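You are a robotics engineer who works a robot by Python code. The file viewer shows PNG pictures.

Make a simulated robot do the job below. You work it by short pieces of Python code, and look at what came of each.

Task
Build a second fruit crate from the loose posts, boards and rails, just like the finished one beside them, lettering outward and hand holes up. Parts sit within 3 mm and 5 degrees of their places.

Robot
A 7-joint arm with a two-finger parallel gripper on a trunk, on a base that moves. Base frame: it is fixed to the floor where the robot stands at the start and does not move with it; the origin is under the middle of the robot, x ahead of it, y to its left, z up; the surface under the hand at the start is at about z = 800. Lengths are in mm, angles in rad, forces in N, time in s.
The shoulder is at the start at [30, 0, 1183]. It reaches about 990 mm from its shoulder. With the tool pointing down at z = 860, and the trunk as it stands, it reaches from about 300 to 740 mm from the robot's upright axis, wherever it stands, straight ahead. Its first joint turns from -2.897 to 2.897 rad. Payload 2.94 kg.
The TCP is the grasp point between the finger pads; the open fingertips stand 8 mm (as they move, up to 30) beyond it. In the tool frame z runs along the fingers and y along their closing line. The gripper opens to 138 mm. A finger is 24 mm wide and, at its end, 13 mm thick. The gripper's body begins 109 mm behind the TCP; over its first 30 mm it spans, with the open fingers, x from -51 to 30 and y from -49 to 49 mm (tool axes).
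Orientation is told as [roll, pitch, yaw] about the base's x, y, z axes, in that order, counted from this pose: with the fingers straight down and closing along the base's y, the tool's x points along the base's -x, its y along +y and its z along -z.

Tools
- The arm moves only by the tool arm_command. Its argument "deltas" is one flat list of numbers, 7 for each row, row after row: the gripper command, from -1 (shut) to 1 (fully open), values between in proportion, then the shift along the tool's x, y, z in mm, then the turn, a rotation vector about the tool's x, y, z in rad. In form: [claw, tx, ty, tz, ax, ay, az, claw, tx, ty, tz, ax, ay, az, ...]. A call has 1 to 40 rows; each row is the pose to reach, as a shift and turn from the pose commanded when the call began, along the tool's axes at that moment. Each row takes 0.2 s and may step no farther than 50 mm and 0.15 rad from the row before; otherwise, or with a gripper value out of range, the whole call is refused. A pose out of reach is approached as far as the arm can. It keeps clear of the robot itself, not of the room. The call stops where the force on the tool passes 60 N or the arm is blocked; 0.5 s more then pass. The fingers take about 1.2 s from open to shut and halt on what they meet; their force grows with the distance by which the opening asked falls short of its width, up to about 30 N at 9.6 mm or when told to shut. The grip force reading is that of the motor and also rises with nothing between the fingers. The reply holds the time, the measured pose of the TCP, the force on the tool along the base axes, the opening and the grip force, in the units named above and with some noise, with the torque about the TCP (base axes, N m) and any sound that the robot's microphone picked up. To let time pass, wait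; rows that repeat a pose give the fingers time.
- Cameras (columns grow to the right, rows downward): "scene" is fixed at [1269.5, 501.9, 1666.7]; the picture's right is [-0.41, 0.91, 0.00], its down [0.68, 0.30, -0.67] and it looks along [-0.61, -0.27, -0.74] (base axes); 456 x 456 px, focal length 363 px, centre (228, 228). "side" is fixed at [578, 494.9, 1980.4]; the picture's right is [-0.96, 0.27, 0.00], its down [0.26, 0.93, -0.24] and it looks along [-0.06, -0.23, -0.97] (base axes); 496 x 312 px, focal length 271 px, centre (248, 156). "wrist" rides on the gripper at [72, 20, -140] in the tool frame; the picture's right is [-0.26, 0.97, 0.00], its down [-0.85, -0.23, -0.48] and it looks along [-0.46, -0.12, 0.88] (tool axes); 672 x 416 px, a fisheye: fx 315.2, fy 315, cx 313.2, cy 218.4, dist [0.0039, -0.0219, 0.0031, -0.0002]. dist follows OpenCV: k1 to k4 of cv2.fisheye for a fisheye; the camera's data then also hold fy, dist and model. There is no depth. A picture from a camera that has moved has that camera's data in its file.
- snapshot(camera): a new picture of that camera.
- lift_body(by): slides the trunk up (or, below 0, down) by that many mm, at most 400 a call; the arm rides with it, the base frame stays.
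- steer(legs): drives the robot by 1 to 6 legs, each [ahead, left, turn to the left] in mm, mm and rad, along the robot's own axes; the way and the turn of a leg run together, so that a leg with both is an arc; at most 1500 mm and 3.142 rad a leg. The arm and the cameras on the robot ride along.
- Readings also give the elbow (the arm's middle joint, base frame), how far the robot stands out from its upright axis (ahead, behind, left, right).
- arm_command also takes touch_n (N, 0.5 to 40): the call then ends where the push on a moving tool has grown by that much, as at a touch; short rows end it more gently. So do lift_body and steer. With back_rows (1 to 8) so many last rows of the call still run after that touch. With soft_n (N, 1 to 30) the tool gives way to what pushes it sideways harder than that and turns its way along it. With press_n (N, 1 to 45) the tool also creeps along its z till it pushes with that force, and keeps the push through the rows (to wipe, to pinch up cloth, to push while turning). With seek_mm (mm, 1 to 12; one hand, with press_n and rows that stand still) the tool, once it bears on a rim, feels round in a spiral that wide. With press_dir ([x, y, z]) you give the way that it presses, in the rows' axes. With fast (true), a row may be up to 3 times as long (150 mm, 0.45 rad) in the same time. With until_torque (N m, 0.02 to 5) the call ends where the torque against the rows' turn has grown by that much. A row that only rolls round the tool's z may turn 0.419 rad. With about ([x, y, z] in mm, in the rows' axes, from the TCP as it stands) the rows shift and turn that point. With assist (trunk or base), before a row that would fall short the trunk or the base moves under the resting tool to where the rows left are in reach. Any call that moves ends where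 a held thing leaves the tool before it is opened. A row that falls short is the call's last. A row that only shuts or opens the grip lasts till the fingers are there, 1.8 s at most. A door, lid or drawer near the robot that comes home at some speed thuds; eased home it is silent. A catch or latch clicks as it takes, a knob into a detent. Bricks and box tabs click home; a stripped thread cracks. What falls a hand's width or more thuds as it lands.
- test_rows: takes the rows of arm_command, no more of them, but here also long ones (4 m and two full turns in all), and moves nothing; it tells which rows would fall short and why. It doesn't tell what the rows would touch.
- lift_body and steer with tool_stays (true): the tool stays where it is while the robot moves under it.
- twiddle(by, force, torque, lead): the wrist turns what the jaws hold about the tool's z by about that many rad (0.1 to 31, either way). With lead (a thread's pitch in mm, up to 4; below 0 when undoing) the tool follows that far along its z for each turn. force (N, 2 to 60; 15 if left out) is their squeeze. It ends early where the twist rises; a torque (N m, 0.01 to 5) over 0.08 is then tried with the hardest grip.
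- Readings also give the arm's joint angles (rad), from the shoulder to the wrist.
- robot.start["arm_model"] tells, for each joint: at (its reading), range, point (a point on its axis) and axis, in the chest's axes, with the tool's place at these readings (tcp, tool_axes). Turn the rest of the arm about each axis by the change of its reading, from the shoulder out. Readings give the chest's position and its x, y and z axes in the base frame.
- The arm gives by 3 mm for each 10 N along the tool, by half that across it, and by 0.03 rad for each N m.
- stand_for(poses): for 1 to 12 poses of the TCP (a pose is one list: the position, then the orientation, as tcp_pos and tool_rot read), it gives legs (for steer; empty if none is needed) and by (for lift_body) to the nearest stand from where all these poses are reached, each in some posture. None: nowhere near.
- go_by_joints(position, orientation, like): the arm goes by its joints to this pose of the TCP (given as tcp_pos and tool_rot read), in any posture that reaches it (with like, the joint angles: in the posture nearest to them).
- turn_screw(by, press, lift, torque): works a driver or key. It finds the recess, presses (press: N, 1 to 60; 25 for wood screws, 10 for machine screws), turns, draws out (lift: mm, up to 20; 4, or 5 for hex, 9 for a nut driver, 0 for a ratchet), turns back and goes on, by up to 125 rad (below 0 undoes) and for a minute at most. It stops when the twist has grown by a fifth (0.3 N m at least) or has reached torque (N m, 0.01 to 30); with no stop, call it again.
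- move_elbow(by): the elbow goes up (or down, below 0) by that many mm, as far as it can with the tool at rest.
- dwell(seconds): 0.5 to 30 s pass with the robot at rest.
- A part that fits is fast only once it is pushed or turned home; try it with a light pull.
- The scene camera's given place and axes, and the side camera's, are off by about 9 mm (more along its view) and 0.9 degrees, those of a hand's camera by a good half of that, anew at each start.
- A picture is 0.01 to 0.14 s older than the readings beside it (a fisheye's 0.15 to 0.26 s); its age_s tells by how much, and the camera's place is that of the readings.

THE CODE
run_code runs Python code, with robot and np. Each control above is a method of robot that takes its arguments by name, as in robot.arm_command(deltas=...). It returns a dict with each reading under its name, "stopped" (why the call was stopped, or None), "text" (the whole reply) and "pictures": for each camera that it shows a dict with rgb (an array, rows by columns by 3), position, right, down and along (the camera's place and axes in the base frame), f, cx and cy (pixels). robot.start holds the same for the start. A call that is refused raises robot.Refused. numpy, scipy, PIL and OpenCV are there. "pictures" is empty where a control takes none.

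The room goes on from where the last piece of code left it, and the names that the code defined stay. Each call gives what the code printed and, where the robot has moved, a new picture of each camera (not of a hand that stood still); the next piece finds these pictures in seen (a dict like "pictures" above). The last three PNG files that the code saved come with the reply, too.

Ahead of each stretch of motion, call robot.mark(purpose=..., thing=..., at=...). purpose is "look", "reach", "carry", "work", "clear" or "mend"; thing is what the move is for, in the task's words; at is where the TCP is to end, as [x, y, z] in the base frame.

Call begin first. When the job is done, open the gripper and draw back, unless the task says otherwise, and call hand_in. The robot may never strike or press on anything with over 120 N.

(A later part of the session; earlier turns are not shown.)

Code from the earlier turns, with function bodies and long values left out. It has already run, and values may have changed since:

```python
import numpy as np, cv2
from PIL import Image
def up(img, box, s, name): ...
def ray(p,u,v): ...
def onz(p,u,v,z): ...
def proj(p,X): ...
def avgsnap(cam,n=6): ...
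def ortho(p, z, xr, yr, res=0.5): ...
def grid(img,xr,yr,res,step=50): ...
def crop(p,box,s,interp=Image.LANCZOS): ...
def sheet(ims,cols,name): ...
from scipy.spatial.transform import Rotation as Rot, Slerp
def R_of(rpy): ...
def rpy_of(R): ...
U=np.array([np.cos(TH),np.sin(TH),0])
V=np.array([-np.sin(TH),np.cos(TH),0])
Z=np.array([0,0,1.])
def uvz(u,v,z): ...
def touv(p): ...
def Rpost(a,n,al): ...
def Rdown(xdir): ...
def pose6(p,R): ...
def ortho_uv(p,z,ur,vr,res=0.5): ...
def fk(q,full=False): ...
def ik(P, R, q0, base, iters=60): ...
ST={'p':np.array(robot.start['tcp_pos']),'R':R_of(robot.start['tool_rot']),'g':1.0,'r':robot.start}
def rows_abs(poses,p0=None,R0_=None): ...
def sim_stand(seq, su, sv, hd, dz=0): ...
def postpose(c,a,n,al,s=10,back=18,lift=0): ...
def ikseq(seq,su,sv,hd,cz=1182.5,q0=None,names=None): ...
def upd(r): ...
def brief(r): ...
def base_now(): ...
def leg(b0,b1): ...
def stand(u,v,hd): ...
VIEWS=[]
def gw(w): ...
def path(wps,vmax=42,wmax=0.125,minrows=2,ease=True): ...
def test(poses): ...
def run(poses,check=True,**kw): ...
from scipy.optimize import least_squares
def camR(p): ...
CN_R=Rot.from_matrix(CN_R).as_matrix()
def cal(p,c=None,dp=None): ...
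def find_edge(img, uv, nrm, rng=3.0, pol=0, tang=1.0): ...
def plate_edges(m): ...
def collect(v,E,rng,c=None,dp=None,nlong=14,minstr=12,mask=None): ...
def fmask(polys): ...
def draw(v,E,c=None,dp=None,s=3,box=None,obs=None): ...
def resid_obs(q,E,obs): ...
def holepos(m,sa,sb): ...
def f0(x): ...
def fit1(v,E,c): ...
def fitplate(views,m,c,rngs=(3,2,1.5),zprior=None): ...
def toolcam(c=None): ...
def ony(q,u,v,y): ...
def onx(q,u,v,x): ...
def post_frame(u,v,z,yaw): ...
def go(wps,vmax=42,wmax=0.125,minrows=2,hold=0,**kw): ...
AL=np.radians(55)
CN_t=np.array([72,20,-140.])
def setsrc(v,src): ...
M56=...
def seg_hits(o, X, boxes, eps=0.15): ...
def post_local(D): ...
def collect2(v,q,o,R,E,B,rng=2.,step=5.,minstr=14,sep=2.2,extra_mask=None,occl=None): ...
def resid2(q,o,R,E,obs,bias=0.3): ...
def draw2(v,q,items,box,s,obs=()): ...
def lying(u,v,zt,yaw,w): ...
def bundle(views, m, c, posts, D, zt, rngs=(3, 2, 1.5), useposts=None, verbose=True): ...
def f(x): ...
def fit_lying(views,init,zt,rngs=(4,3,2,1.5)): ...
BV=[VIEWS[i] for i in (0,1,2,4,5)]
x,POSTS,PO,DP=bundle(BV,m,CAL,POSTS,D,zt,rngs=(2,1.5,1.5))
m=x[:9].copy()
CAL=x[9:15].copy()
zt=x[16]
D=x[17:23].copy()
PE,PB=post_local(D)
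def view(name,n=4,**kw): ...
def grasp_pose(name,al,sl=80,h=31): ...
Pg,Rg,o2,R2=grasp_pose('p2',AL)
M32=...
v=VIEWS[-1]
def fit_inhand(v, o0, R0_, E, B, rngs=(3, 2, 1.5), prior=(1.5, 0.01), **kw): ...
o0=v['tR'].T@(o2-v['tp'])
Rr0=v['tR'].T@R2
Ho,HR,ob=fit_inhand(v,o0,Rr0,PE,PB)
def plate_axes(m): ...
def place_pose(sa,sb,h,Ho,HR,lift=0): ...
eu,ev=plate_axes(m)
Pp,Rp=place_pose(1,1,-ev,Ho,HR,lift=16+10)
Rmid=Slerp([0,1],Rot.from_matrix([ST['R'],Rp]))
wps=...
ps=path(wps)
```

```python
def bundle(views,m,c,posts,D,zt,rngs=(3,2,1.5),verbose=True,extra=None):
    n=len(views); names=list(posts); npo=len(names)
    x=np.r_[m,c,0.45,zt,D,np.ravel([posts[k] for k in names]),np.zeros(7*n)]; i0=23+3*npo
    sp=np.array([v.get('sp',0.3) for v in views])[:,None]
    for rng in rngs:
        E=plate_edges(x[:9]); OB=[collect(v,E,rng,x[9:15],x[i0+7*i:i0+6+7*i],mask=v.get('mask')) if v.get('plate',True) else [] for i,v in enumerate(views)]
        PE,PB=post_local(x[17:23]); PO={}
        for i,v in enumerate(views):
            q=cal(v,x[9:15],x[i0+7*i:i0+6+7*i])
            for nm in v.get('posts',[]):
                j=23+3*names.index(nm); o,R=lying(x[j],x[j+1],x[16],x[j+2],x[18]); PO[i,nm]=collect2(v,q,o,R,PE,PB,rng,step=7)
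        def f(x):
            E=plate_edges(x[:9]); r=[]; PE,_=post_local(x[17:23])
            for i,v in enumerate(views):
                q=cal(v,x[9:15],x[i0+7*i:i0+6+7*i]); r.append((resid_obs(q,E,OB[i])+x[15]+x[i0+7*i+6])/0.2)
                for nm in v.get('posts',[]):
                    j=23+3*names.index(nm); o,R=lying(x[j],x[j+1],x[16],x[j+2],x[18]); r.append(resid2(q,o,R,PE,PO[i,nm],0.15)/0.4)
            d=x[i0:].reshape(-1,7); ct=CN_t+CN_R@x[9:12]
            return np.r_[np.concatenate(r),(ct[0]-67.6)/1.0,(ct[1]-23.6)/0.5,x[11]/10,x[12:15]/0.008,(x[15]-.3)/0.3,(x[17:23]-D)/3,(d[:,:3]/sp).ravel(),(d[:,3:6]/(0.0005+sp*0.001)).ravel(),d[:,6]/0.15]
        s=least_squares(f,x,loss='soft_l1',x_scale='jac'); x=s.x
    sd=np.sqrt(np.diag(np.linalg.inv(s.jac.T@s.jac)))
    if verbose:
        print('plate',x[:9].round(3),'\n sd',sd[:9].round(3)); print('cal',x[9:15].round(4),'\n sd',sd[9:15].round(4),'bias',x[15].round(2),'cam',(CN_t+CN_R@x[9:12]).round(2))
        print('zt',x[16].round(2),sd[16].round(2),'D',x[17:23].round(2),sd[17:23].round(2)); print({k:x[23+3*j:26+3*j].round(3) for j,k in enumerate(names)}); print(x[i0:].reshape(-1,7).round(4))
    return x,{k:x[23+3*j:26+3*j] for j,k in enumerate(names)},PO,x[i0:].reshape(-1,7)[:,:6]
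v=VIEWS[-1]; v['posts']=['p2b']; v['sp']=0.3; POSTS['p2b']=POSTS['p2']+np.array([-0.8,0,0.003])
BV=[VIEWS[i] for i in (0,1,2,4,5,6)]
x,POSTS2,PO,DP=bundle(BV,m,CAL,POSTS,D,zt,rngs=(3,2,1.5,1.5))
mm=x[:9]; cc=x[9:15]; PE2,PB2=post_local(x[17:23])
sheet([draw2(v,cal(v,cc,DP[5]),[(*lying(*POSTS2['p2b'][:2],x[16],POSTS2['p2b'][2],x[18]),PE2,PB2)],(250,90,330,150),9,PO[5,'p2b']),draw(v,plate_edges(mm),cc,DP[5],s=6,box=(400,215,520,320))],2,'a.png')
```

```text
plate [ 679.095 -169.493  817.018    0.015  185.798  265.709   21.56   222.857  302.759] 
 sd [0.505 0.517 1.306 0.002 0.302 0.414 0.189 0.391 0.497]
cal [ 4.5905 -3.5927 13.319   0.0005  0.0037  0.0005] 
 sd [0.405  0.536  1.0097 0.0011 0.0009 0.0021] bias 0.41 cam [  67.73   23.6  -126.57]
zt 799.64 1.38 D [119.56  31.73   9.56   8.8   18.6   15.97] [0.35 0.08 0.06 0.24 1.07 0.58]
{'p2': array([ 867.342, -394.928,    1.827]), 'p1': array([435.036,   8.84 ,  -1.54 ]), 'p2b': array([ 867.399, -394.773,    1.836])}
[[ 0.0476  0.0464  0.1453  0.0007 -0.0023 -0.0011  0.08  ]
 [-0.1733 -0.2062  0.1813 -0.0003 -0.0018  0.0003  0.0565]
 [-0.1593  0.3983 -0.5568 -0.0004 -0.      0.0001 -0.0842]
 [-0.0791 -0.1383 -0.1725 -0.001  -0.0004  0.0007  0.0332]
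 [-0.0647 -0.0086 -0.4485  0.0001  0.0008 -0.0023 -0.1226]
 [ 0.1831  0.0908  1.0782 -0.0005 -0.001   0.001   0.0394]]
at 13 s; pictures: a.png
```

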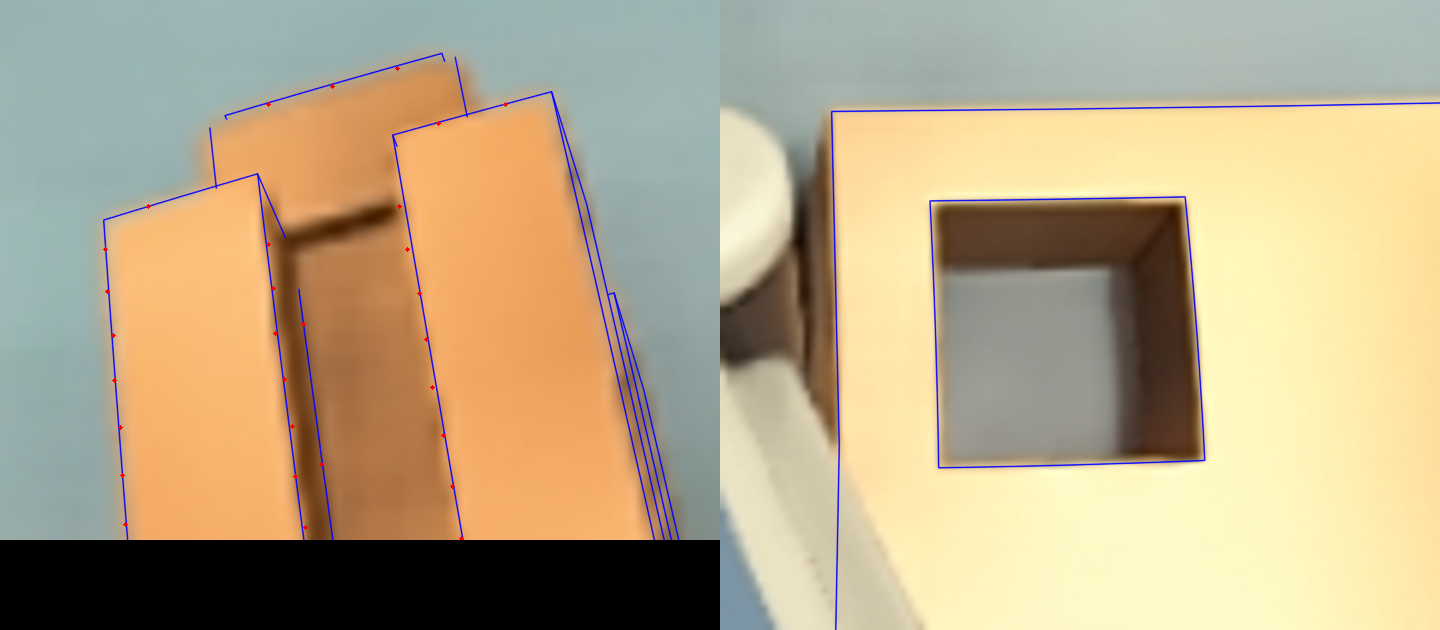

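```python
m=x[:9].copy(); CAL=x[9:15].copy(); zt=x[16]; D=x[17:23].copy(); D[4]=19.9; D[5]=15.5; POSTS=POSTS2; PE,PB=post_local(D)
v=VIEWS[-1]
o2,R2=lying(*POSTS['p2b'][:2],zt,POSTS['p2b'][2],D[1])
Ho,HR,ob=fit_inhand(v,v['tR'].T@(o2-v['tp']-DP[5,:3]),v['tR'].T@R2,PE,PB,prior=(1,0.003)); print(Ho.round(2),HR.round(4))
eu,ev=plate_axes(m)
Pp,Rp=place_pose(1,1,-ev,Ho,HR,lift=15.5+8); print(touv(Pp))
Rmid=Slerp([0,1],Rot.from_matrix([ST['R'],Rp]))
wps=[(ST['p']+Z*35-U*5,ST['R'],-1),(uvz(795,-230,935),Rmid(0.4).as_matrix(),-1),(Pp+Z*25-V*25,Rmid(0.92).as_matrix(),-1),(Pp,Rp,-1)]
robot.mark(purpose='carry',thing='post to the far left hole of the base',at=[float(t) for t in Pp-Z*23.5])
go(wps,hold=2)
v=view('ins2',mask=M32)
```

```text
inhand d [-0.3863  0.2745  0.0281 -0.0066  0.      0.005 ] sd [0.0933 0.0619 0.1156 0.0034 0.0006 0.0019] n 176 rms 0.24
[32.63  1.09 75.77] [[-0.5702  0.8215  0.0059]
 [ 0.0001 -0.0072  1.    ]
 [-0.8215 -0.5702 -0.004 ]]
[771.18538842 -51.62347755 921.37021726]
t 17.0 stop None uv [770.9 -51.2 921.4] rot [0.003, -0.599, 1.817] F [-0.6, -0.7, -0.9] T [-0.02, 0.0, 0.01] w 31.9 ff 29.6 q [0.426, 1.11, 0.705, 0.799, -0.021, 1.388, -1.62] chest [  79.   -90.1 1046. ]
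  > mean force: [0.22, 0.4, -0.85]
   err [-0.28  0.4   0.03] [-0.0081  0.0004 -0.0045] rows 18
at 17 s; pictures: scene, wrist, side
```

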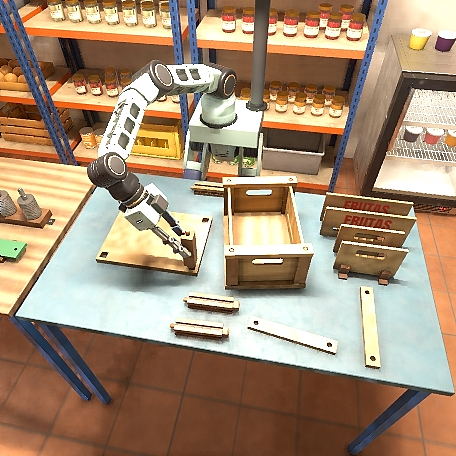

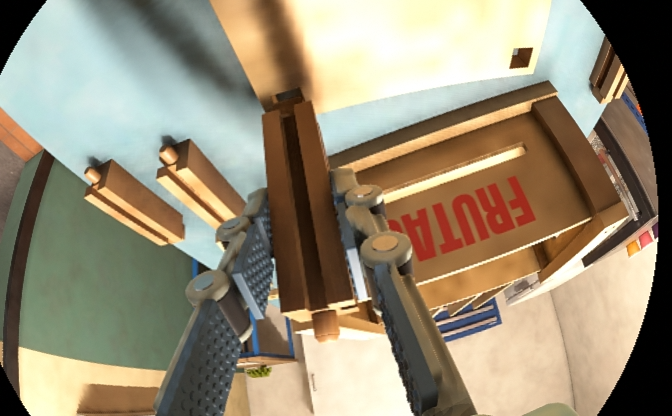

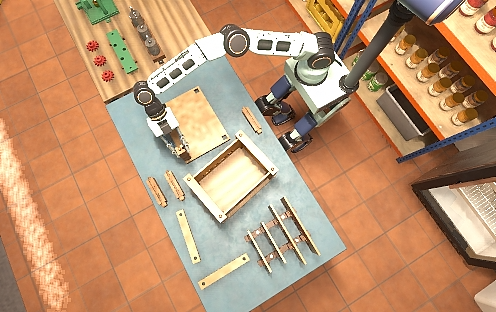

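```python
def obj_mask(v,o,R,E,pad=2):
    pts=proj(cal(v),o+np.concatenate([E[:,0]+(E[:,1]-E[:,0])*t for t in np.linspace(0,1,6)])@R.T)
    mk=np.zeros((416,672),np.uint8); cv2.fillConvexPoly(mk,cv2.convexHull(pts.round().astype(np.int32)),1)
    return cv2.dilate(mk,np.ones((2*pad+1,2*pad+1),np.uint8)).astype(bool)
def fit_view_plate(v,mask,sp=1.0,sr=0.002,rngs=(3,2,1.5),bias=0.3,edges=None):
    E=plate_edges(m); dp=np.zeros(6)
    for rng in rngs:
        ob=collect(v,E,rng,CAL,dp,mask=mask,nlong=40,minstr=8)
        if edges is not None: ob=[o for o in ob if edges(o[0],o[1])]
        w=np.array([1/0.25 if o[0]>=4 else 1/0.4 for o in ob])
        s=least_squares(lambda d:np.r_[(resid_obs(cal(v,CAL,d),E,ob)+bias)*w,d[:3]/sp,d[3:]/sr],dp,loss='soft_l1',x_scale='jac'); dp=s.x
    sd=np.sqrt(np.diag(np.linalg.inv(s.jac.T@s.jac)))
    print('view dp',touv(dp[:3]).round(2),dp[3:].round(4),'sd',sd.round(4),'n',len(ob),'rms',np.sqrt(np.mean((s.fun[:len(ob)]/w)**2)).round(2))
    return dp,ob
def true_tool(v,dp):
    q0=cal(v); q1=cal(v,None,dp); dR=Rot.from_rotvec(dp[3:]).as_matrix()
    return q1['position']+dR@(v['tp']-q0['position']),dR@v['tR']
def check_post(v,sa,sb,h,Ho,HR,box=(245,60,345,135),edges=None,refit=True,name='a.png'):
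    if refit: Ho,HR,ob=fit_inhand(v,Ho,HR,PE,PB,prior=(0.4,0.003),minstr=8)
    else: ob=[]
    mk=obj_mask(v,v['tp']+v['tR']@Ho,v['tR']@HR,PE)|v['mask']
    dp,ob2=fit_view_plate(v,mk,edges=edges)
    tp,tR=true_tool(v,dp); o=tp+tR@Ho; R=tR@HR; tip=o-R[:,0]*D[5]
    Rw=np.stack([Z,h,np.cross(h,Z)],1); er=Rot.from_matrix(Rw@R.T).as_rotvec()
    print('tenon tip - hole (u,v,z)',touv(tip-holepos(m,sa,sb)).round(2),'turn needed',touv(er).round(4))
    q=cal(v,None,dp); PEd=np.array([[e[0],e[1]] for e in plate_edges(m)])
    im1=draw2(v,q,[(o,R,PE,PB),(np.zeros(3),np.eye(3),PEd,[])],box,8,list(ob)+list(ob2))
    g=np.array(crop(v,box,8)).astype(float); im2=Image.fromarray((255*(g/255)**0.6).astype(np.uint8))
    im3=draw2(v,q,[(o,R,PE,PB),(np.zeros(3),np.eye(3),PEd,[])],(0,0,672,416),1,list(ob2))
    sheet([im1,im2,im3],2,name)
    return Ho,HR,tp,tR
v=VIEWS[-1]
Ho2,HR2,tp,tR=check_post(v,1,1,-ev,Ho,HR)
print(Ho2-Ho)
```

```text
inhand d [-0.0802  0.1504  0.1977 -0.0186  0.0017 -0.0014] sd [0.1276 0.0696 0.1296 0.0037 0.0006 0.0019] n 171 rms 0.32
view dp [ 0.62 -0.11 -0.61] [-0.0007  0.0012  0.0002] sd [0.3994 0.4165 0.3642 0.0017 0.0016 0.0013] n 70 rms 0.18
tenon tip - hole (u,v,z) [-0.24 -0.37  7.09] turn needed [ 0.0096 -0.0054 -0.0143]
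[-0.08018308  0.15040838  0.19772933]
at 17 s; pictures: a.png
```

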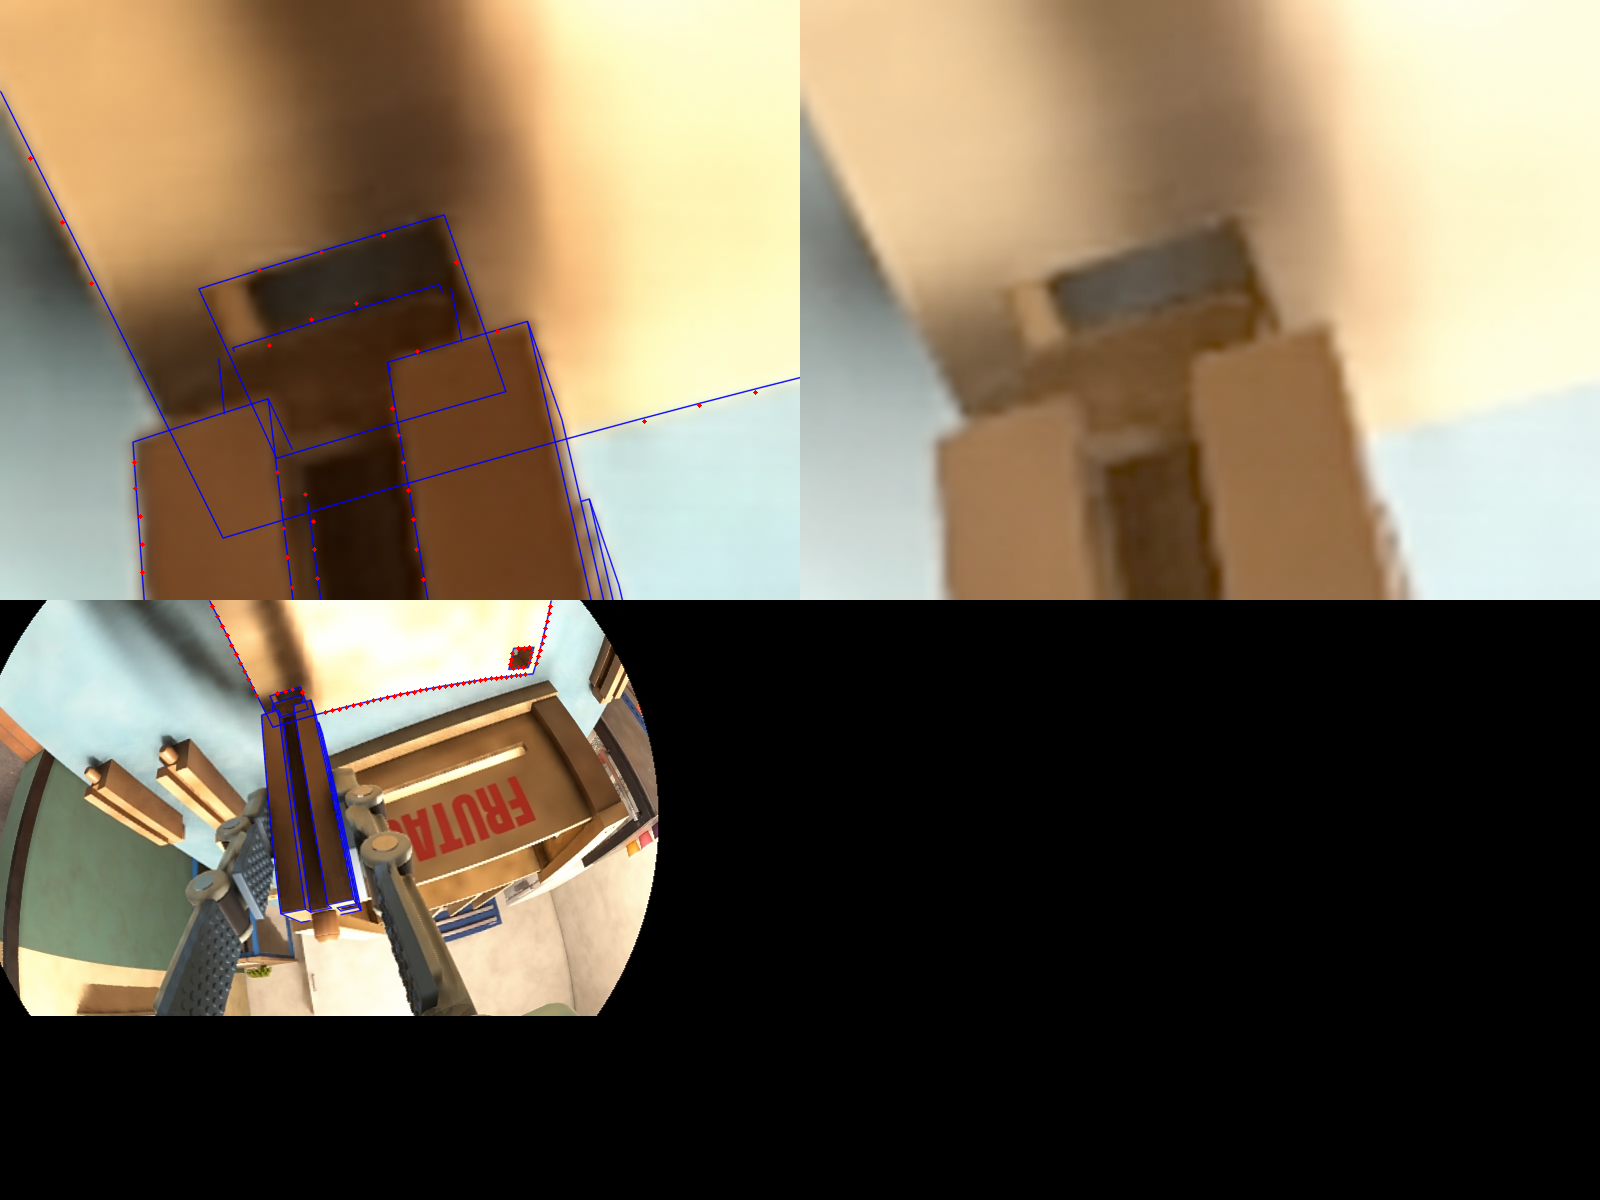

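```python
def rel(tp,tR,P,R):
    # goal given for the corrected tool pose -> goal in reading coordinates
    return ST['p']+ST['R']@(tR.T@(P-tp)),ST['R']@tR.T@R
def fixroll(HR):
    a=HR[:,0]; s=np.array([0,1.,0]); s=s-a*(a@s); s/=np.linalg.norm(s); s=s+0.3*(HR[:,2]-s); s/=np.linalg.norm(s)
    return np.stack([a,np.cross(s,a),s],1)
def insert_post(sa,sb,h,Ho,HR,tp,tR,touch=8):
    HRf=fixroll(HR); h0=(tp+tR@Ho)[2]-m[2]
    lifts=[h0-1.5,h0-4]+list(np.arange(h0-8,-1.0,-4.5))+[-3.0]
    ps=[(*rel(tp,tR,*place_pose(sa,sb,h,Ho,HRf,l)),-1) for l in lifts]
    p0=ST['p'].copy(); r=run(ps,touch_n=touch)
    print('went down',(p0-ST['p'])[2].round(1),'of',h0.round(1)); return r
Ho,HR=Ho2,HR2
r=insert_post(1,1,-ev,Ho,HR,tp,tR)
v=view('seat2',mask=M32)
```

```text
Traceback (most recent call last):
  File "code29", line 12, in insert_post
    p0=ST['p'].copy(); r=run(ps,touch_n=touch)
                         ~~~^^^^^^^^^^^^^^^^^^
  File "code10", line 26, in run
    t=test(poses)
  File "code10", line 22, in test
    t=robot.test_rows(deltas=rows_abs(poses))['text']; return t
                             ~~~~~~~~^^^^^^^
  File "code6", line 31, in rows_abs
    out+= [float(g)]+[float(x) for x in Rr.T@(np.array(p)-p0)]+[float(x) for x in Rot.from_matrix(Rr.T@R).as_rotvec()]
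                                                                                  ~~~~~~~~~~~~~~~^^^^^^^^
ValueError: Non-positive determinant (left-handed or null coordinate frame) in rotation matrix 0: [[-0.35591492  0.01894124  0.93432639]
 [ 0.01271318  0.99980019 -0.01542571]
 [ 0.93443188 -0.00638802  0.35608461]].
at 17 s; pictures: none, as the robot has not moved
```

```python
def fixroll(HR):
    a=HR[:,0]; s=np.array([0,1.,0]); s=s-a*(a@s); s/=np.linalg.norm(s); s=s+0.3*(HR[:,2]-s); s/=np.linalg.norm(s)
    return np.stack([a,np.cross(a,s),s],1)
print((fixroll(HR)-HR).round(3)); assert np.abs(fixroll(HR)-HR).max()<0.03
r=insert_post(1,1,-ev,Ho,HR,tp,tR)
v=view('seat2',mask=M32)
```

```text
[[ 0.     0.    -0.015]
 [ 0.     0.018  0.   ]
 [ 0.    -0.     0.01 ]]
t 18.7 stop None uv [770.3 -51.5 899.1] rot [-0.001, -0.613, 1.829] F [-2.0, -1.7, 6.2] T [-0.01, 0.08, -0.02] w 31.9 ff 30.4 q [0.435, 1.145, 0.705, 0.813, -0.021, 1.356, -1.653] chest [  77.9  -91.4 1045.1]
   err [-0.4   0.28  3.43] [0.0037 0.0031 0.006 ] rows 7
went down 22.3 of 22.6
at 19 s; pictures: scene, wrist, side
```

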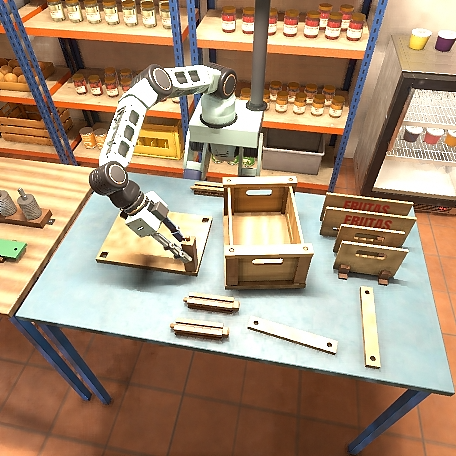

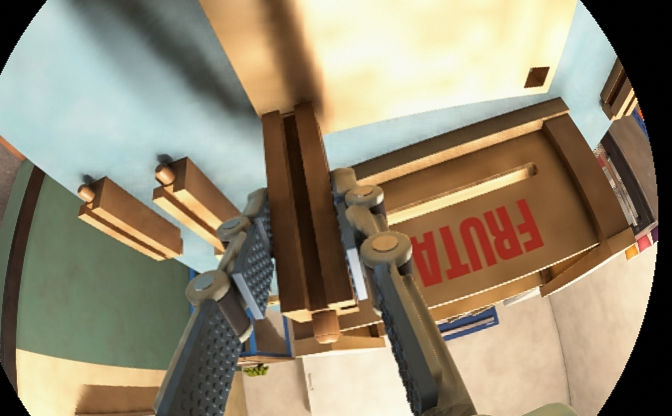

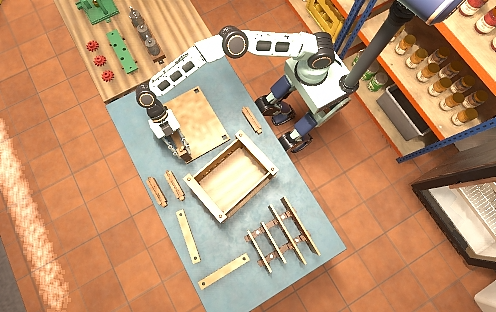

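```python
_=check_post(VIEWS[-1],1,1,-ev,Ho,HR,edges=lambda k,t:k<16)
Pg,Rg,o1,R1=grasp_pose('p1',AL,h=32); a=R1[:,0]
Pb=ST['p']-ST['R'][:,2]*70; Rc=ST['R'].copy()
robot.mark(purpose='clear',thing='far left post',at=[float(t) for t in Pb])
ps=[(ST['p'],Rc,gw(56))]; ST['g']=gw(56)
ps+=path([(Pb,Rc,gw(56))],vmax=35,ease=False)
run(ps)
zm=np.sin(0.7)*V-np.cos(0.7)*Z; Rm=np.stack([-U,np.cross(zm,-U),zm],1)
robot.mark(purpose='reach',thing='near post',at=[float(t) for t in Pg])
go([(uvz(590,-140,1000),Rm,gw(56)),(Pg+Z*60+a*15,Rg,gw(56))],wmax=0.14,hold=2)
v=view('pre1',mask=M56)
```

```text
inhand d [ 0.0901  0.0189 -0.0341 -0.0015  0.0002 -0.0013] sd [0.1224 0.0586 0.1249 0.0025 0.0006 0.0019] n 166 rms 0.33
view dp [ 1.4  -0.65 -0.53] [-0.0002  0.0012  0.    ] sd [0.3456 0.4018 0.3289 0.0016 0.0015 0.0013] n 69 rms 0.16
tenon tip - hole (u,v,z) [  0.13   0.14 -14.84] turn needed [-0.0037 -0.0022 -0.0254]
t 20.9 stop None uv [772.  -90.9 952.7] rot [-0.002, -0.613, 1.829] F [-0.6, 0.6, 0.2] T [-0.01, 0.02, 0.01] w 56.6 ff 0.0 q [0.443, 1.131, 0.705, 0.653, -0.016, 1.531, -1.656] chest [  78.5  -90.1 1046.5]
   err [ 1.14  0.91 -3.65] [ 0.0002 -0.0008 -0.0006] rows 3
t 26.3 stop None uv [436.8 -86.3 890.5] rot [0.006, 0.961, -1.295] F [-0.6, 0.0, -0.4] T [0.02, 0.0, -0.02] w 56.6 ff 0.0 q [0.794, 0.529, 0.246, 2.147, 0.7, 1.199, 0.492] chest [  78.4  -90.1 1046. ]
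  > mean force: [0.22, -0.12, -0.07]
   err [-1.13 -0.22 -1.14] [ 0.002  -0.003  -0.0038] rows 27
at 26 s; pictures: scene, wrist, side, a.png
```

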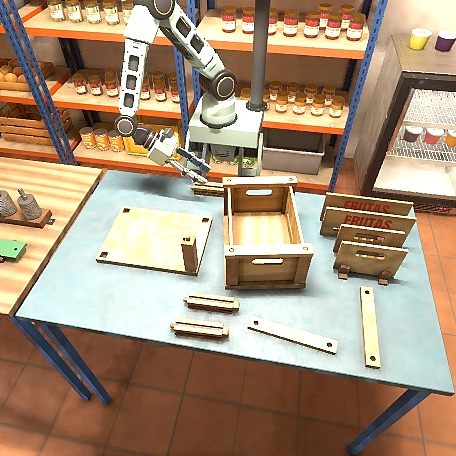

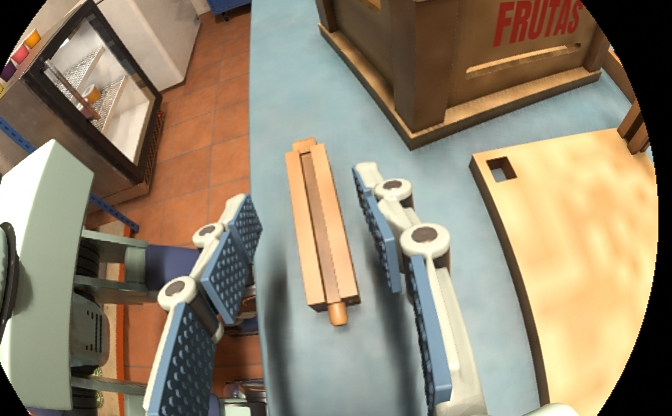

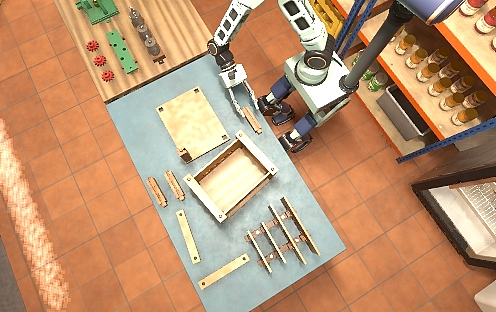

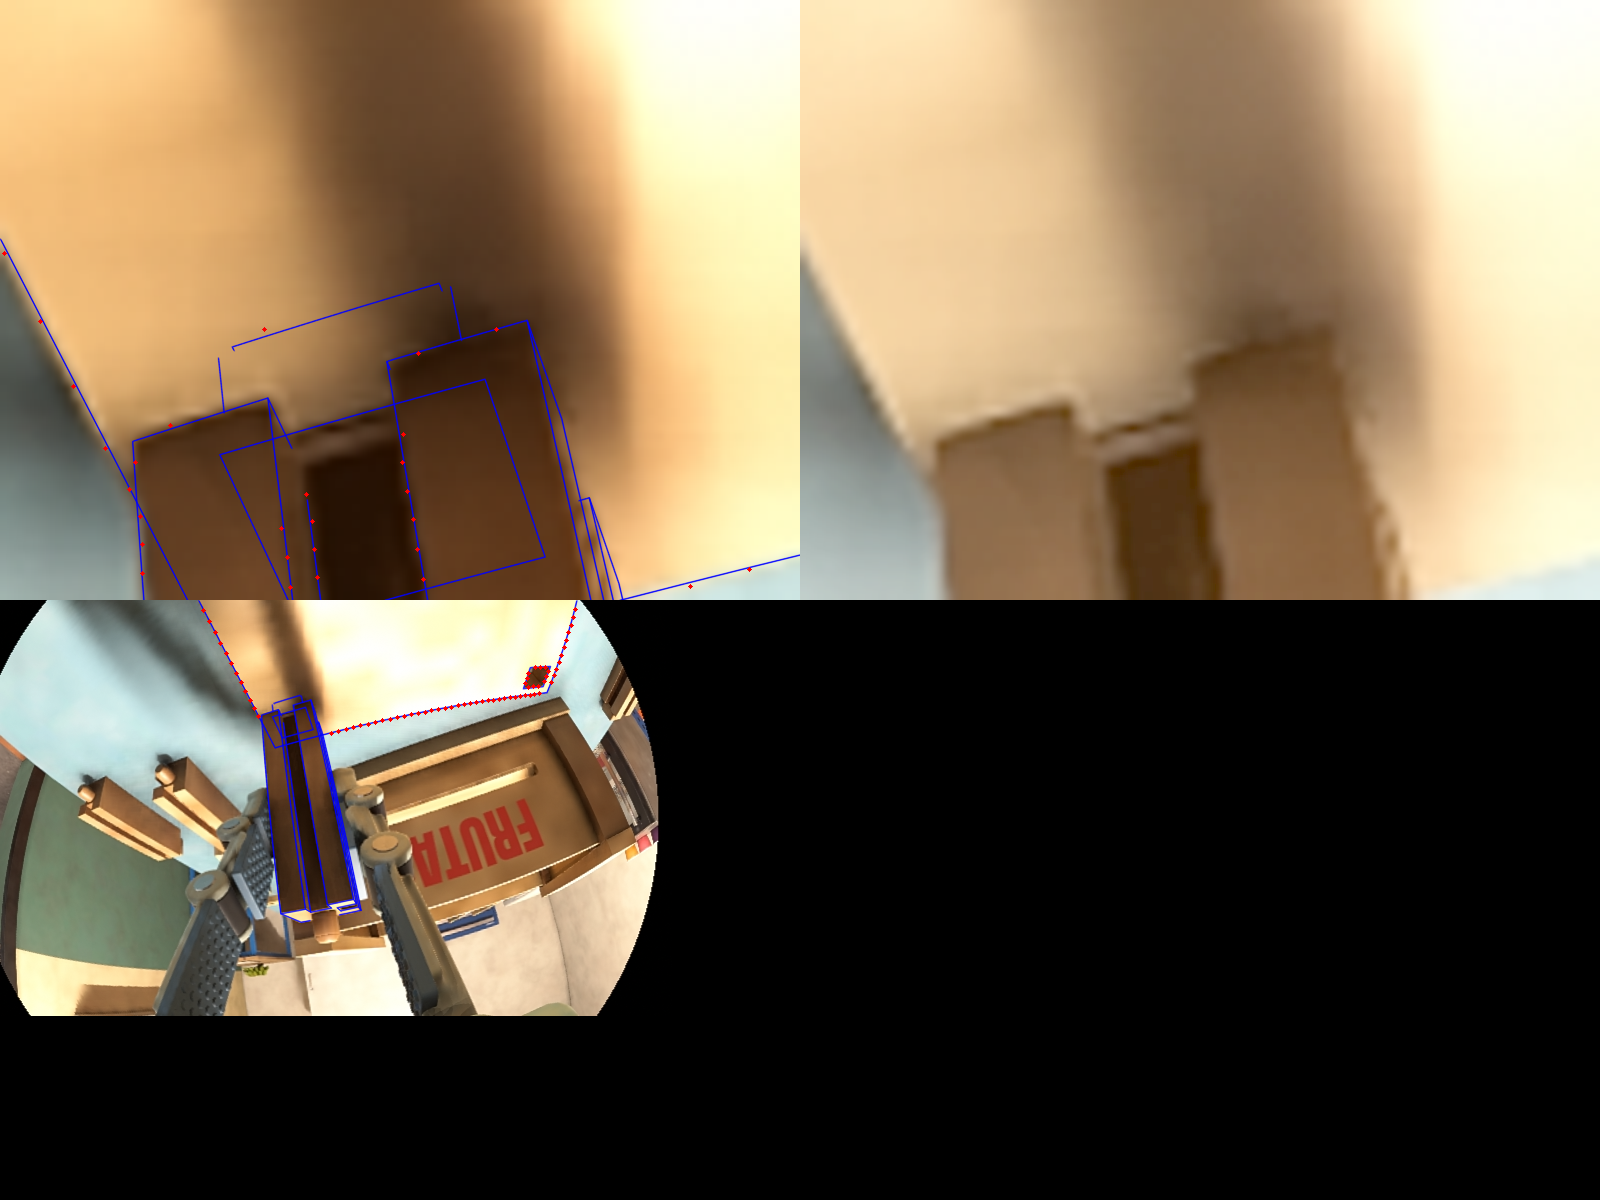

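```python
v=VIEWS[-1]
xx,OB=fit_lying([v],POSTS['p1'],zt,rngs=(3,2,1.5)); print(POSTS['p1'])
draw2(v,cal(v),[(*lying(xx[0],xx[1],zt,xx[2],D[1]),PE,PB)],(265,130,385,335),4,OB[0]).save('a.png')
assert np.abs(xx[:2]-POSTS['p1'][:2]).max()<4
POSTS['p1b']=xx
Pg,Rg,o1,R1=grasp_pose('p1b',AL,h=31.5); print(touv(Pg))
ps=path([(Pg+Z*25,Rg,gw(56)),(Pg,Rg,gw(56))],vmax=25)
ps+=[(Pg,Rg,gw(56)),(Pg,Rg,-1),(Pg,Rg,-1)]
run(ps)
v=view('grip1',mask=M32)
Ho,HR,ob=fit_inhand(v,v['tR'].T@(o1-v['tp']),v['tR'].T@R1,PE,PB,prior=(1.5,0.003)); print(Ho.round(2),HR.round(4))
```

```text
lying [434.434   8.779  -1.536] n 82 rms 0.22
[435.03623459   8.83966968  -1.54042189]
[437.22953108 -71.1724954  831.14471804]
t 28.5 stop None uv [437.5 -70.3 830.6] rot [-0.009, 0.961, -1.296] F [-0.6, 0.7, 0.3] T [0.0, 0.0, 0.01] w 32.1 ff 29.6 q [0.756, 0.681, 0.246, 2.149, 0.724, 1.065, 0.414] chest [  78.4  -90.2 1046. ]
  > mean force: [0.19, -0.07, -0.13]
   err [ 0.25  0.85 -0.54] [-0.0004  0.0053  0.0029] rows 8
inhand d [-0.9471  1.3718  0.5036 -0.0065  0.0002  0.0063] sd [0.0969 0.0649 0.1137 0.0034 0.0006 0.0019] n 178 rms 0.25
[32.02  1.4  74.04] [[-0.5675  0.8233  0.0078]
 [-0.0032 -0.0117  0.9999]
 [-0.8233 -0.5675 -0.0092]]
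at 29 s; pictures: scene, wrist, side, a.png
```

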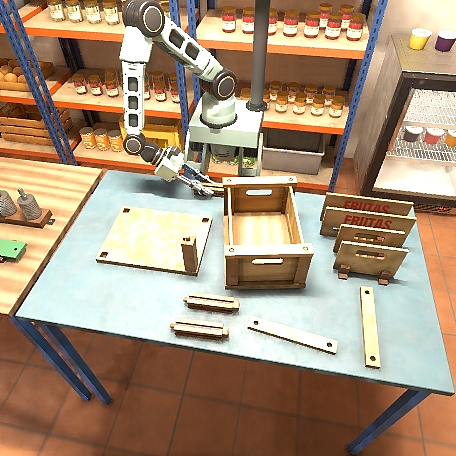

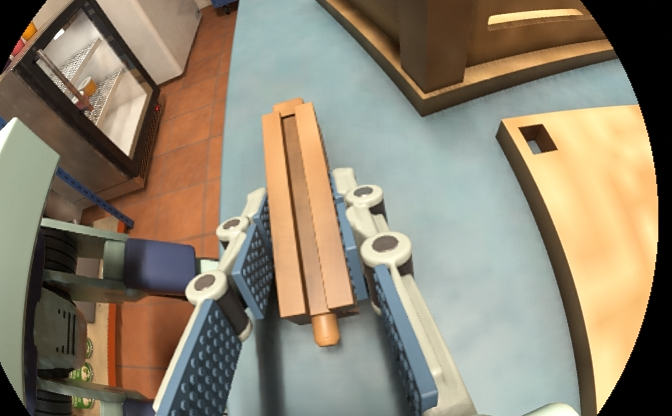

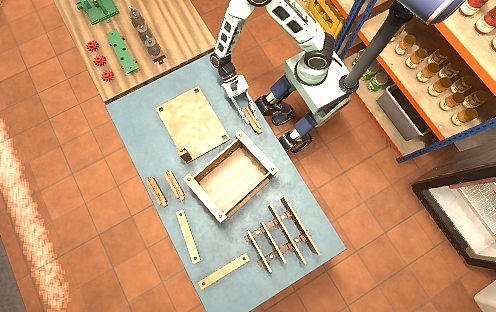

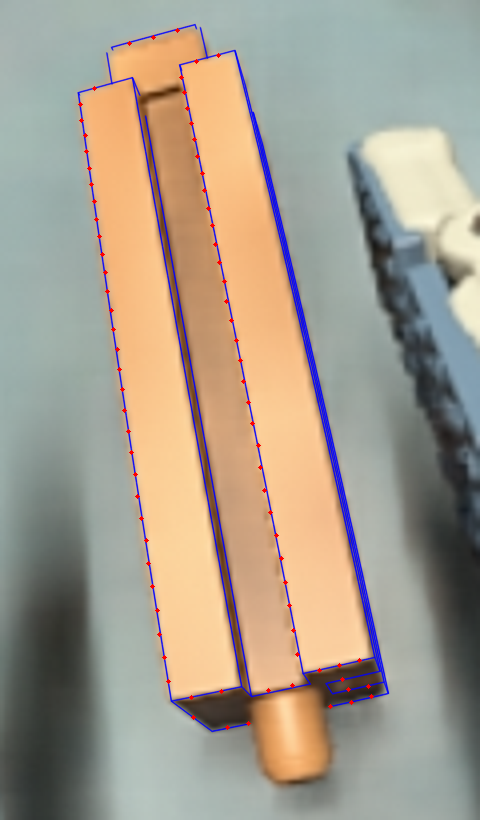

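```python
Pp,Rp=place_pose(1,-1,-eu,Ho,fixroll(HR),lift=15.5+8); print(touv(Pp))
Rmid=Slerp([0,1],Rot.from_matrix([ST['R'],Rp]))
wps=[(ST['p']+Z*35-V*5,ST['R'],-1),(uvz(540,-190,940),Rmid(0.42).as_matrix(),-1),(Pp+Z*22-U*25+V*8,Rmid(0.93).as_matrix(),-1),(Pp,Rp,-1)]
ps=path(wps,wmax=0.135)
for P,R,g in ps[::2]: print(touv(P).round(),touv(P+R@(Ho-HR[:,0]*16)).round())
robot.mark(purpose='carry',thing='post to the far right hole of the base',at=[float(t) for t in Pp-Z*23.5])
run(ps+[ps[-1]]*2)
v=view('ins1',mask=M32)
Ho,HR,tp,tR=check_post(v,1,-1,-eu,Ho,HR)
```

```text
[ 758.36176849 -302.24467585  919.65518358]
[437. -72. 849.] [435.  23. 832.]
[444. -90. 890.] [435.   3. 864.]
[ 471. -125.  918.] [454. -39. 878.]
[ 510. -165.  935.] [488. -89. 880.]
[ 549. -196.  940.] [ 526. -133.  871.]
[ 592. -225.  941.] [ 572. -175.  861.]
[ 640. -252.  941.] [ 627. -217.  852.]
[ 689. -277.  942.] [ 686. -256.  847.]
[ 737. -295.  941.] [ 745. -288.  845.]
[ 758. -302.  920.] [ 774. -301.  825.]
t 33.2 stop None uv [ 757.2 -305.   922.4] rot [-0.005, -0.606, 0.26] F [0.1, -0.6, -0.5] T [0.02, -0.03, 0.02] w 32.1 ff 30.2 q [0.689, 0.641, 0.394, 1.585, 0.031, 0.393, -0.469] chest [  78.5  -90.3 1046.2]
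  > mean force: [0.13, -0.13, -0.73]
   err [-1.17 -2.8   2.74] [-0.0003 -0.0027  0.0011] rows 21
inhand d [-0.0246  0.0161  0.0957 -0.0045  0.0014 -0.    ] sd [0.0905 0.0634 0.1095 0.0036 0.0006 0.0017] n 170 rms 0.34
view dp [ 0.6   0.18 -1.08] [ 0.     -0.0004 -0.0023] sd [0.5054 0.373  0.4833 0.0015 0.0018 0.0013] n 62 rms 0.35
tenon tip - hole (u,v,z) [-0.25 -2.99  9.69] turn needed [-0.0003  0.0028 -0.0115]
at 33 s; pictures: scene, wrist, side, a.png
```

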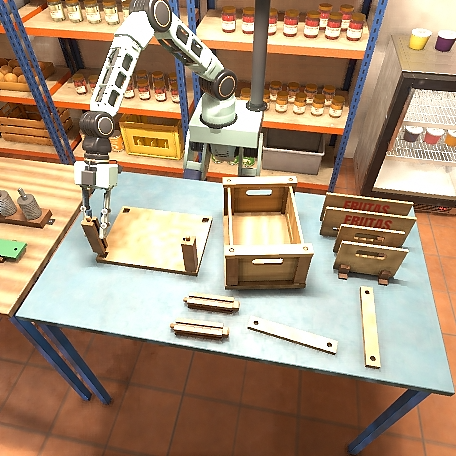

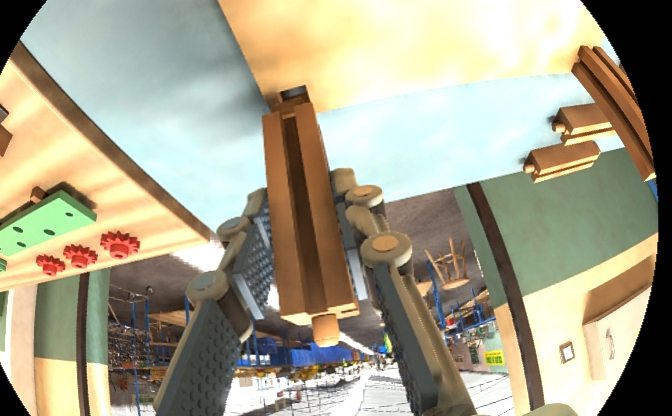

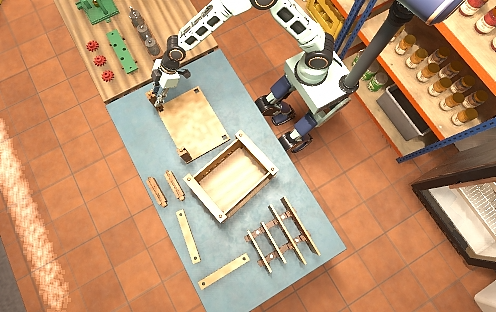

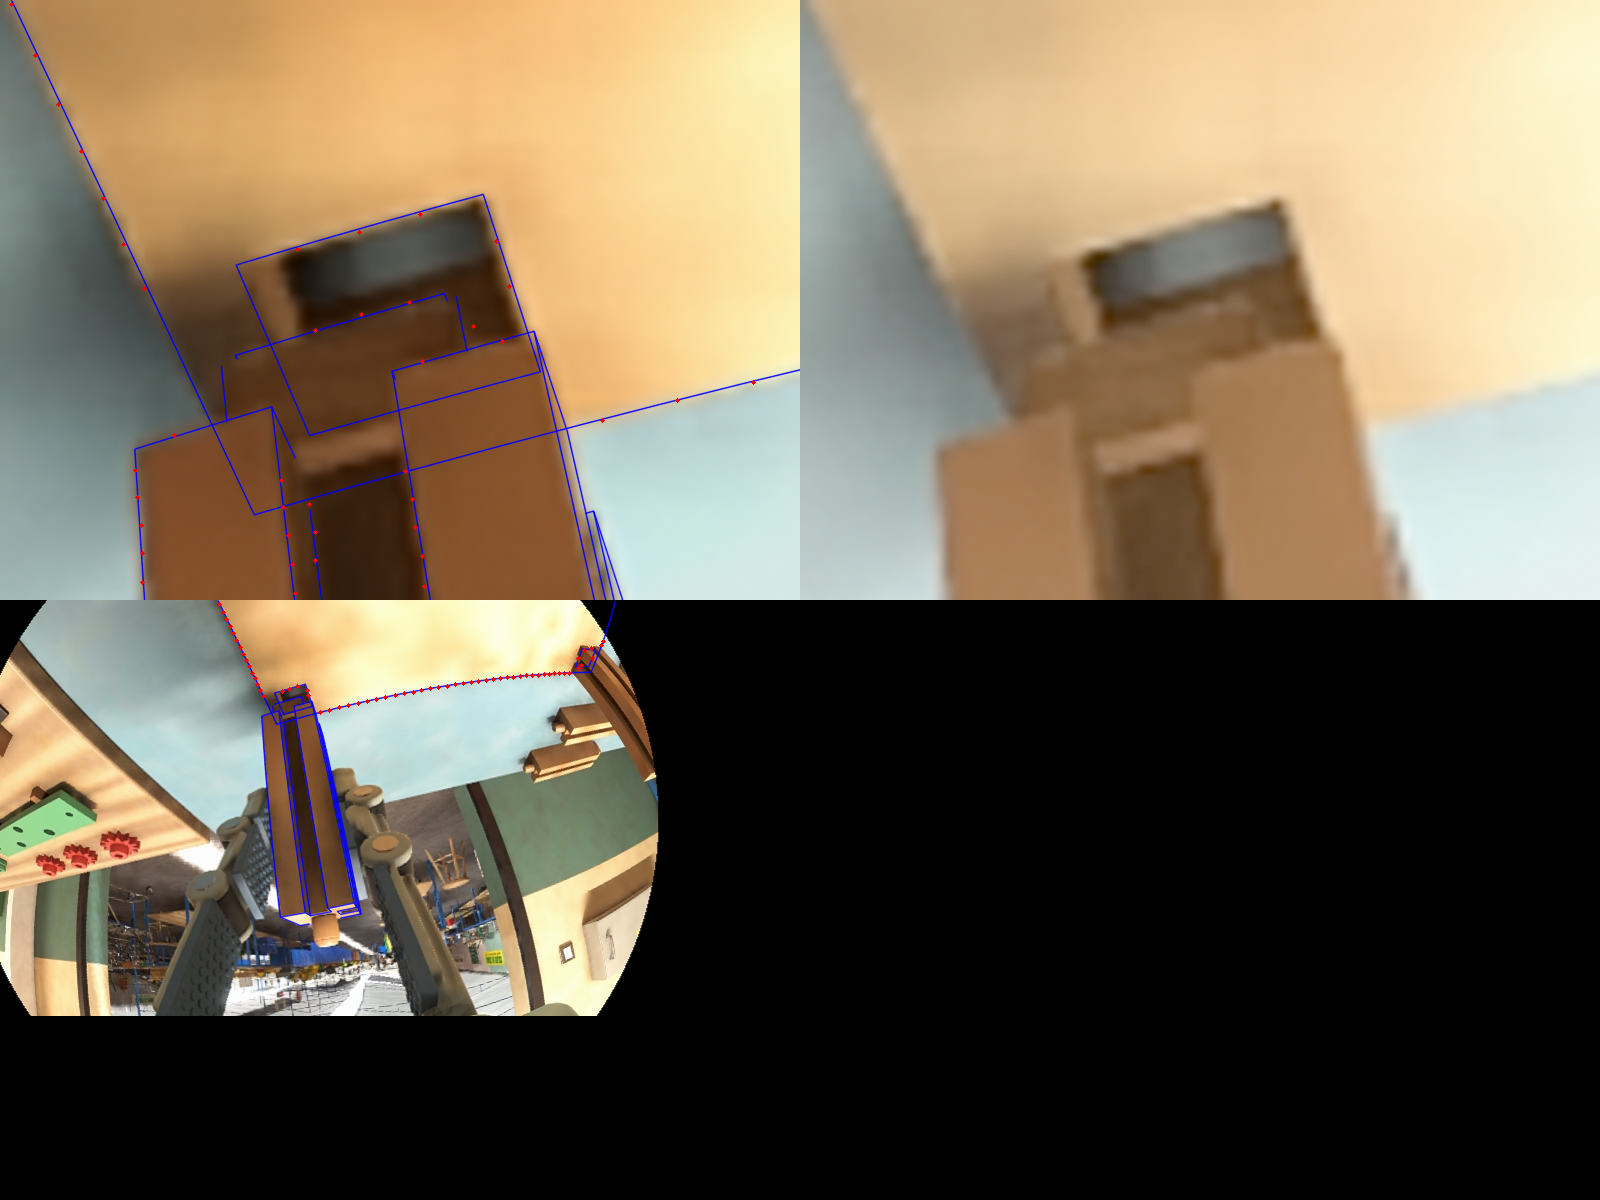

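```python
P_,R_=rel(tp,tR,*place_pose(1,-1,-eu,Ho,fixroll(HR),15.5+3))
run([((P_+ST['p'])/2,R_,-1),(P_,R_,-1),(P_,R_,-1),(P_,R_,-1)])
v=view('ins1b',mask=M32)
Ho,HR,tp,tR=check_post(v,1,-1,-eu,Ho,HR,edges=lambda k,t:k<16,refit=False)
```

```text
t 34.1 stop None uv [ 758.8 -300.5  915.2] rot [-0.005, -0.606, 0.26] F [0.1, 0.5, -0.5] T [0.02, 0.03, -0.01] w 32.1 ff 30.0 q [0.679, 0.649, 0.387, 1.592, 0.03, 0.375, -0.464] chest [  78.5  -90.3 1046.2]
  > mean force: [-0.14, 0.18, -0.57]
   err [ 1.14  1.5  -0.56] [ 0.001  -0.0026  0.0002] rows 4
view dp [-0.15 -0.57 -1.68] [-0.0003  0.0002 -0.0018] sd [0.4828 0.3784 0.4795 0.0015 0.0018 0.0013] n 54 rms 0.14
tenon tip - hole (u,v,z) [0.56 0.85 1.81] turn needed [-0.0002  0.0022 -0.012 ]
at 34 s; pictures: scene, wrist, side, a.png
```

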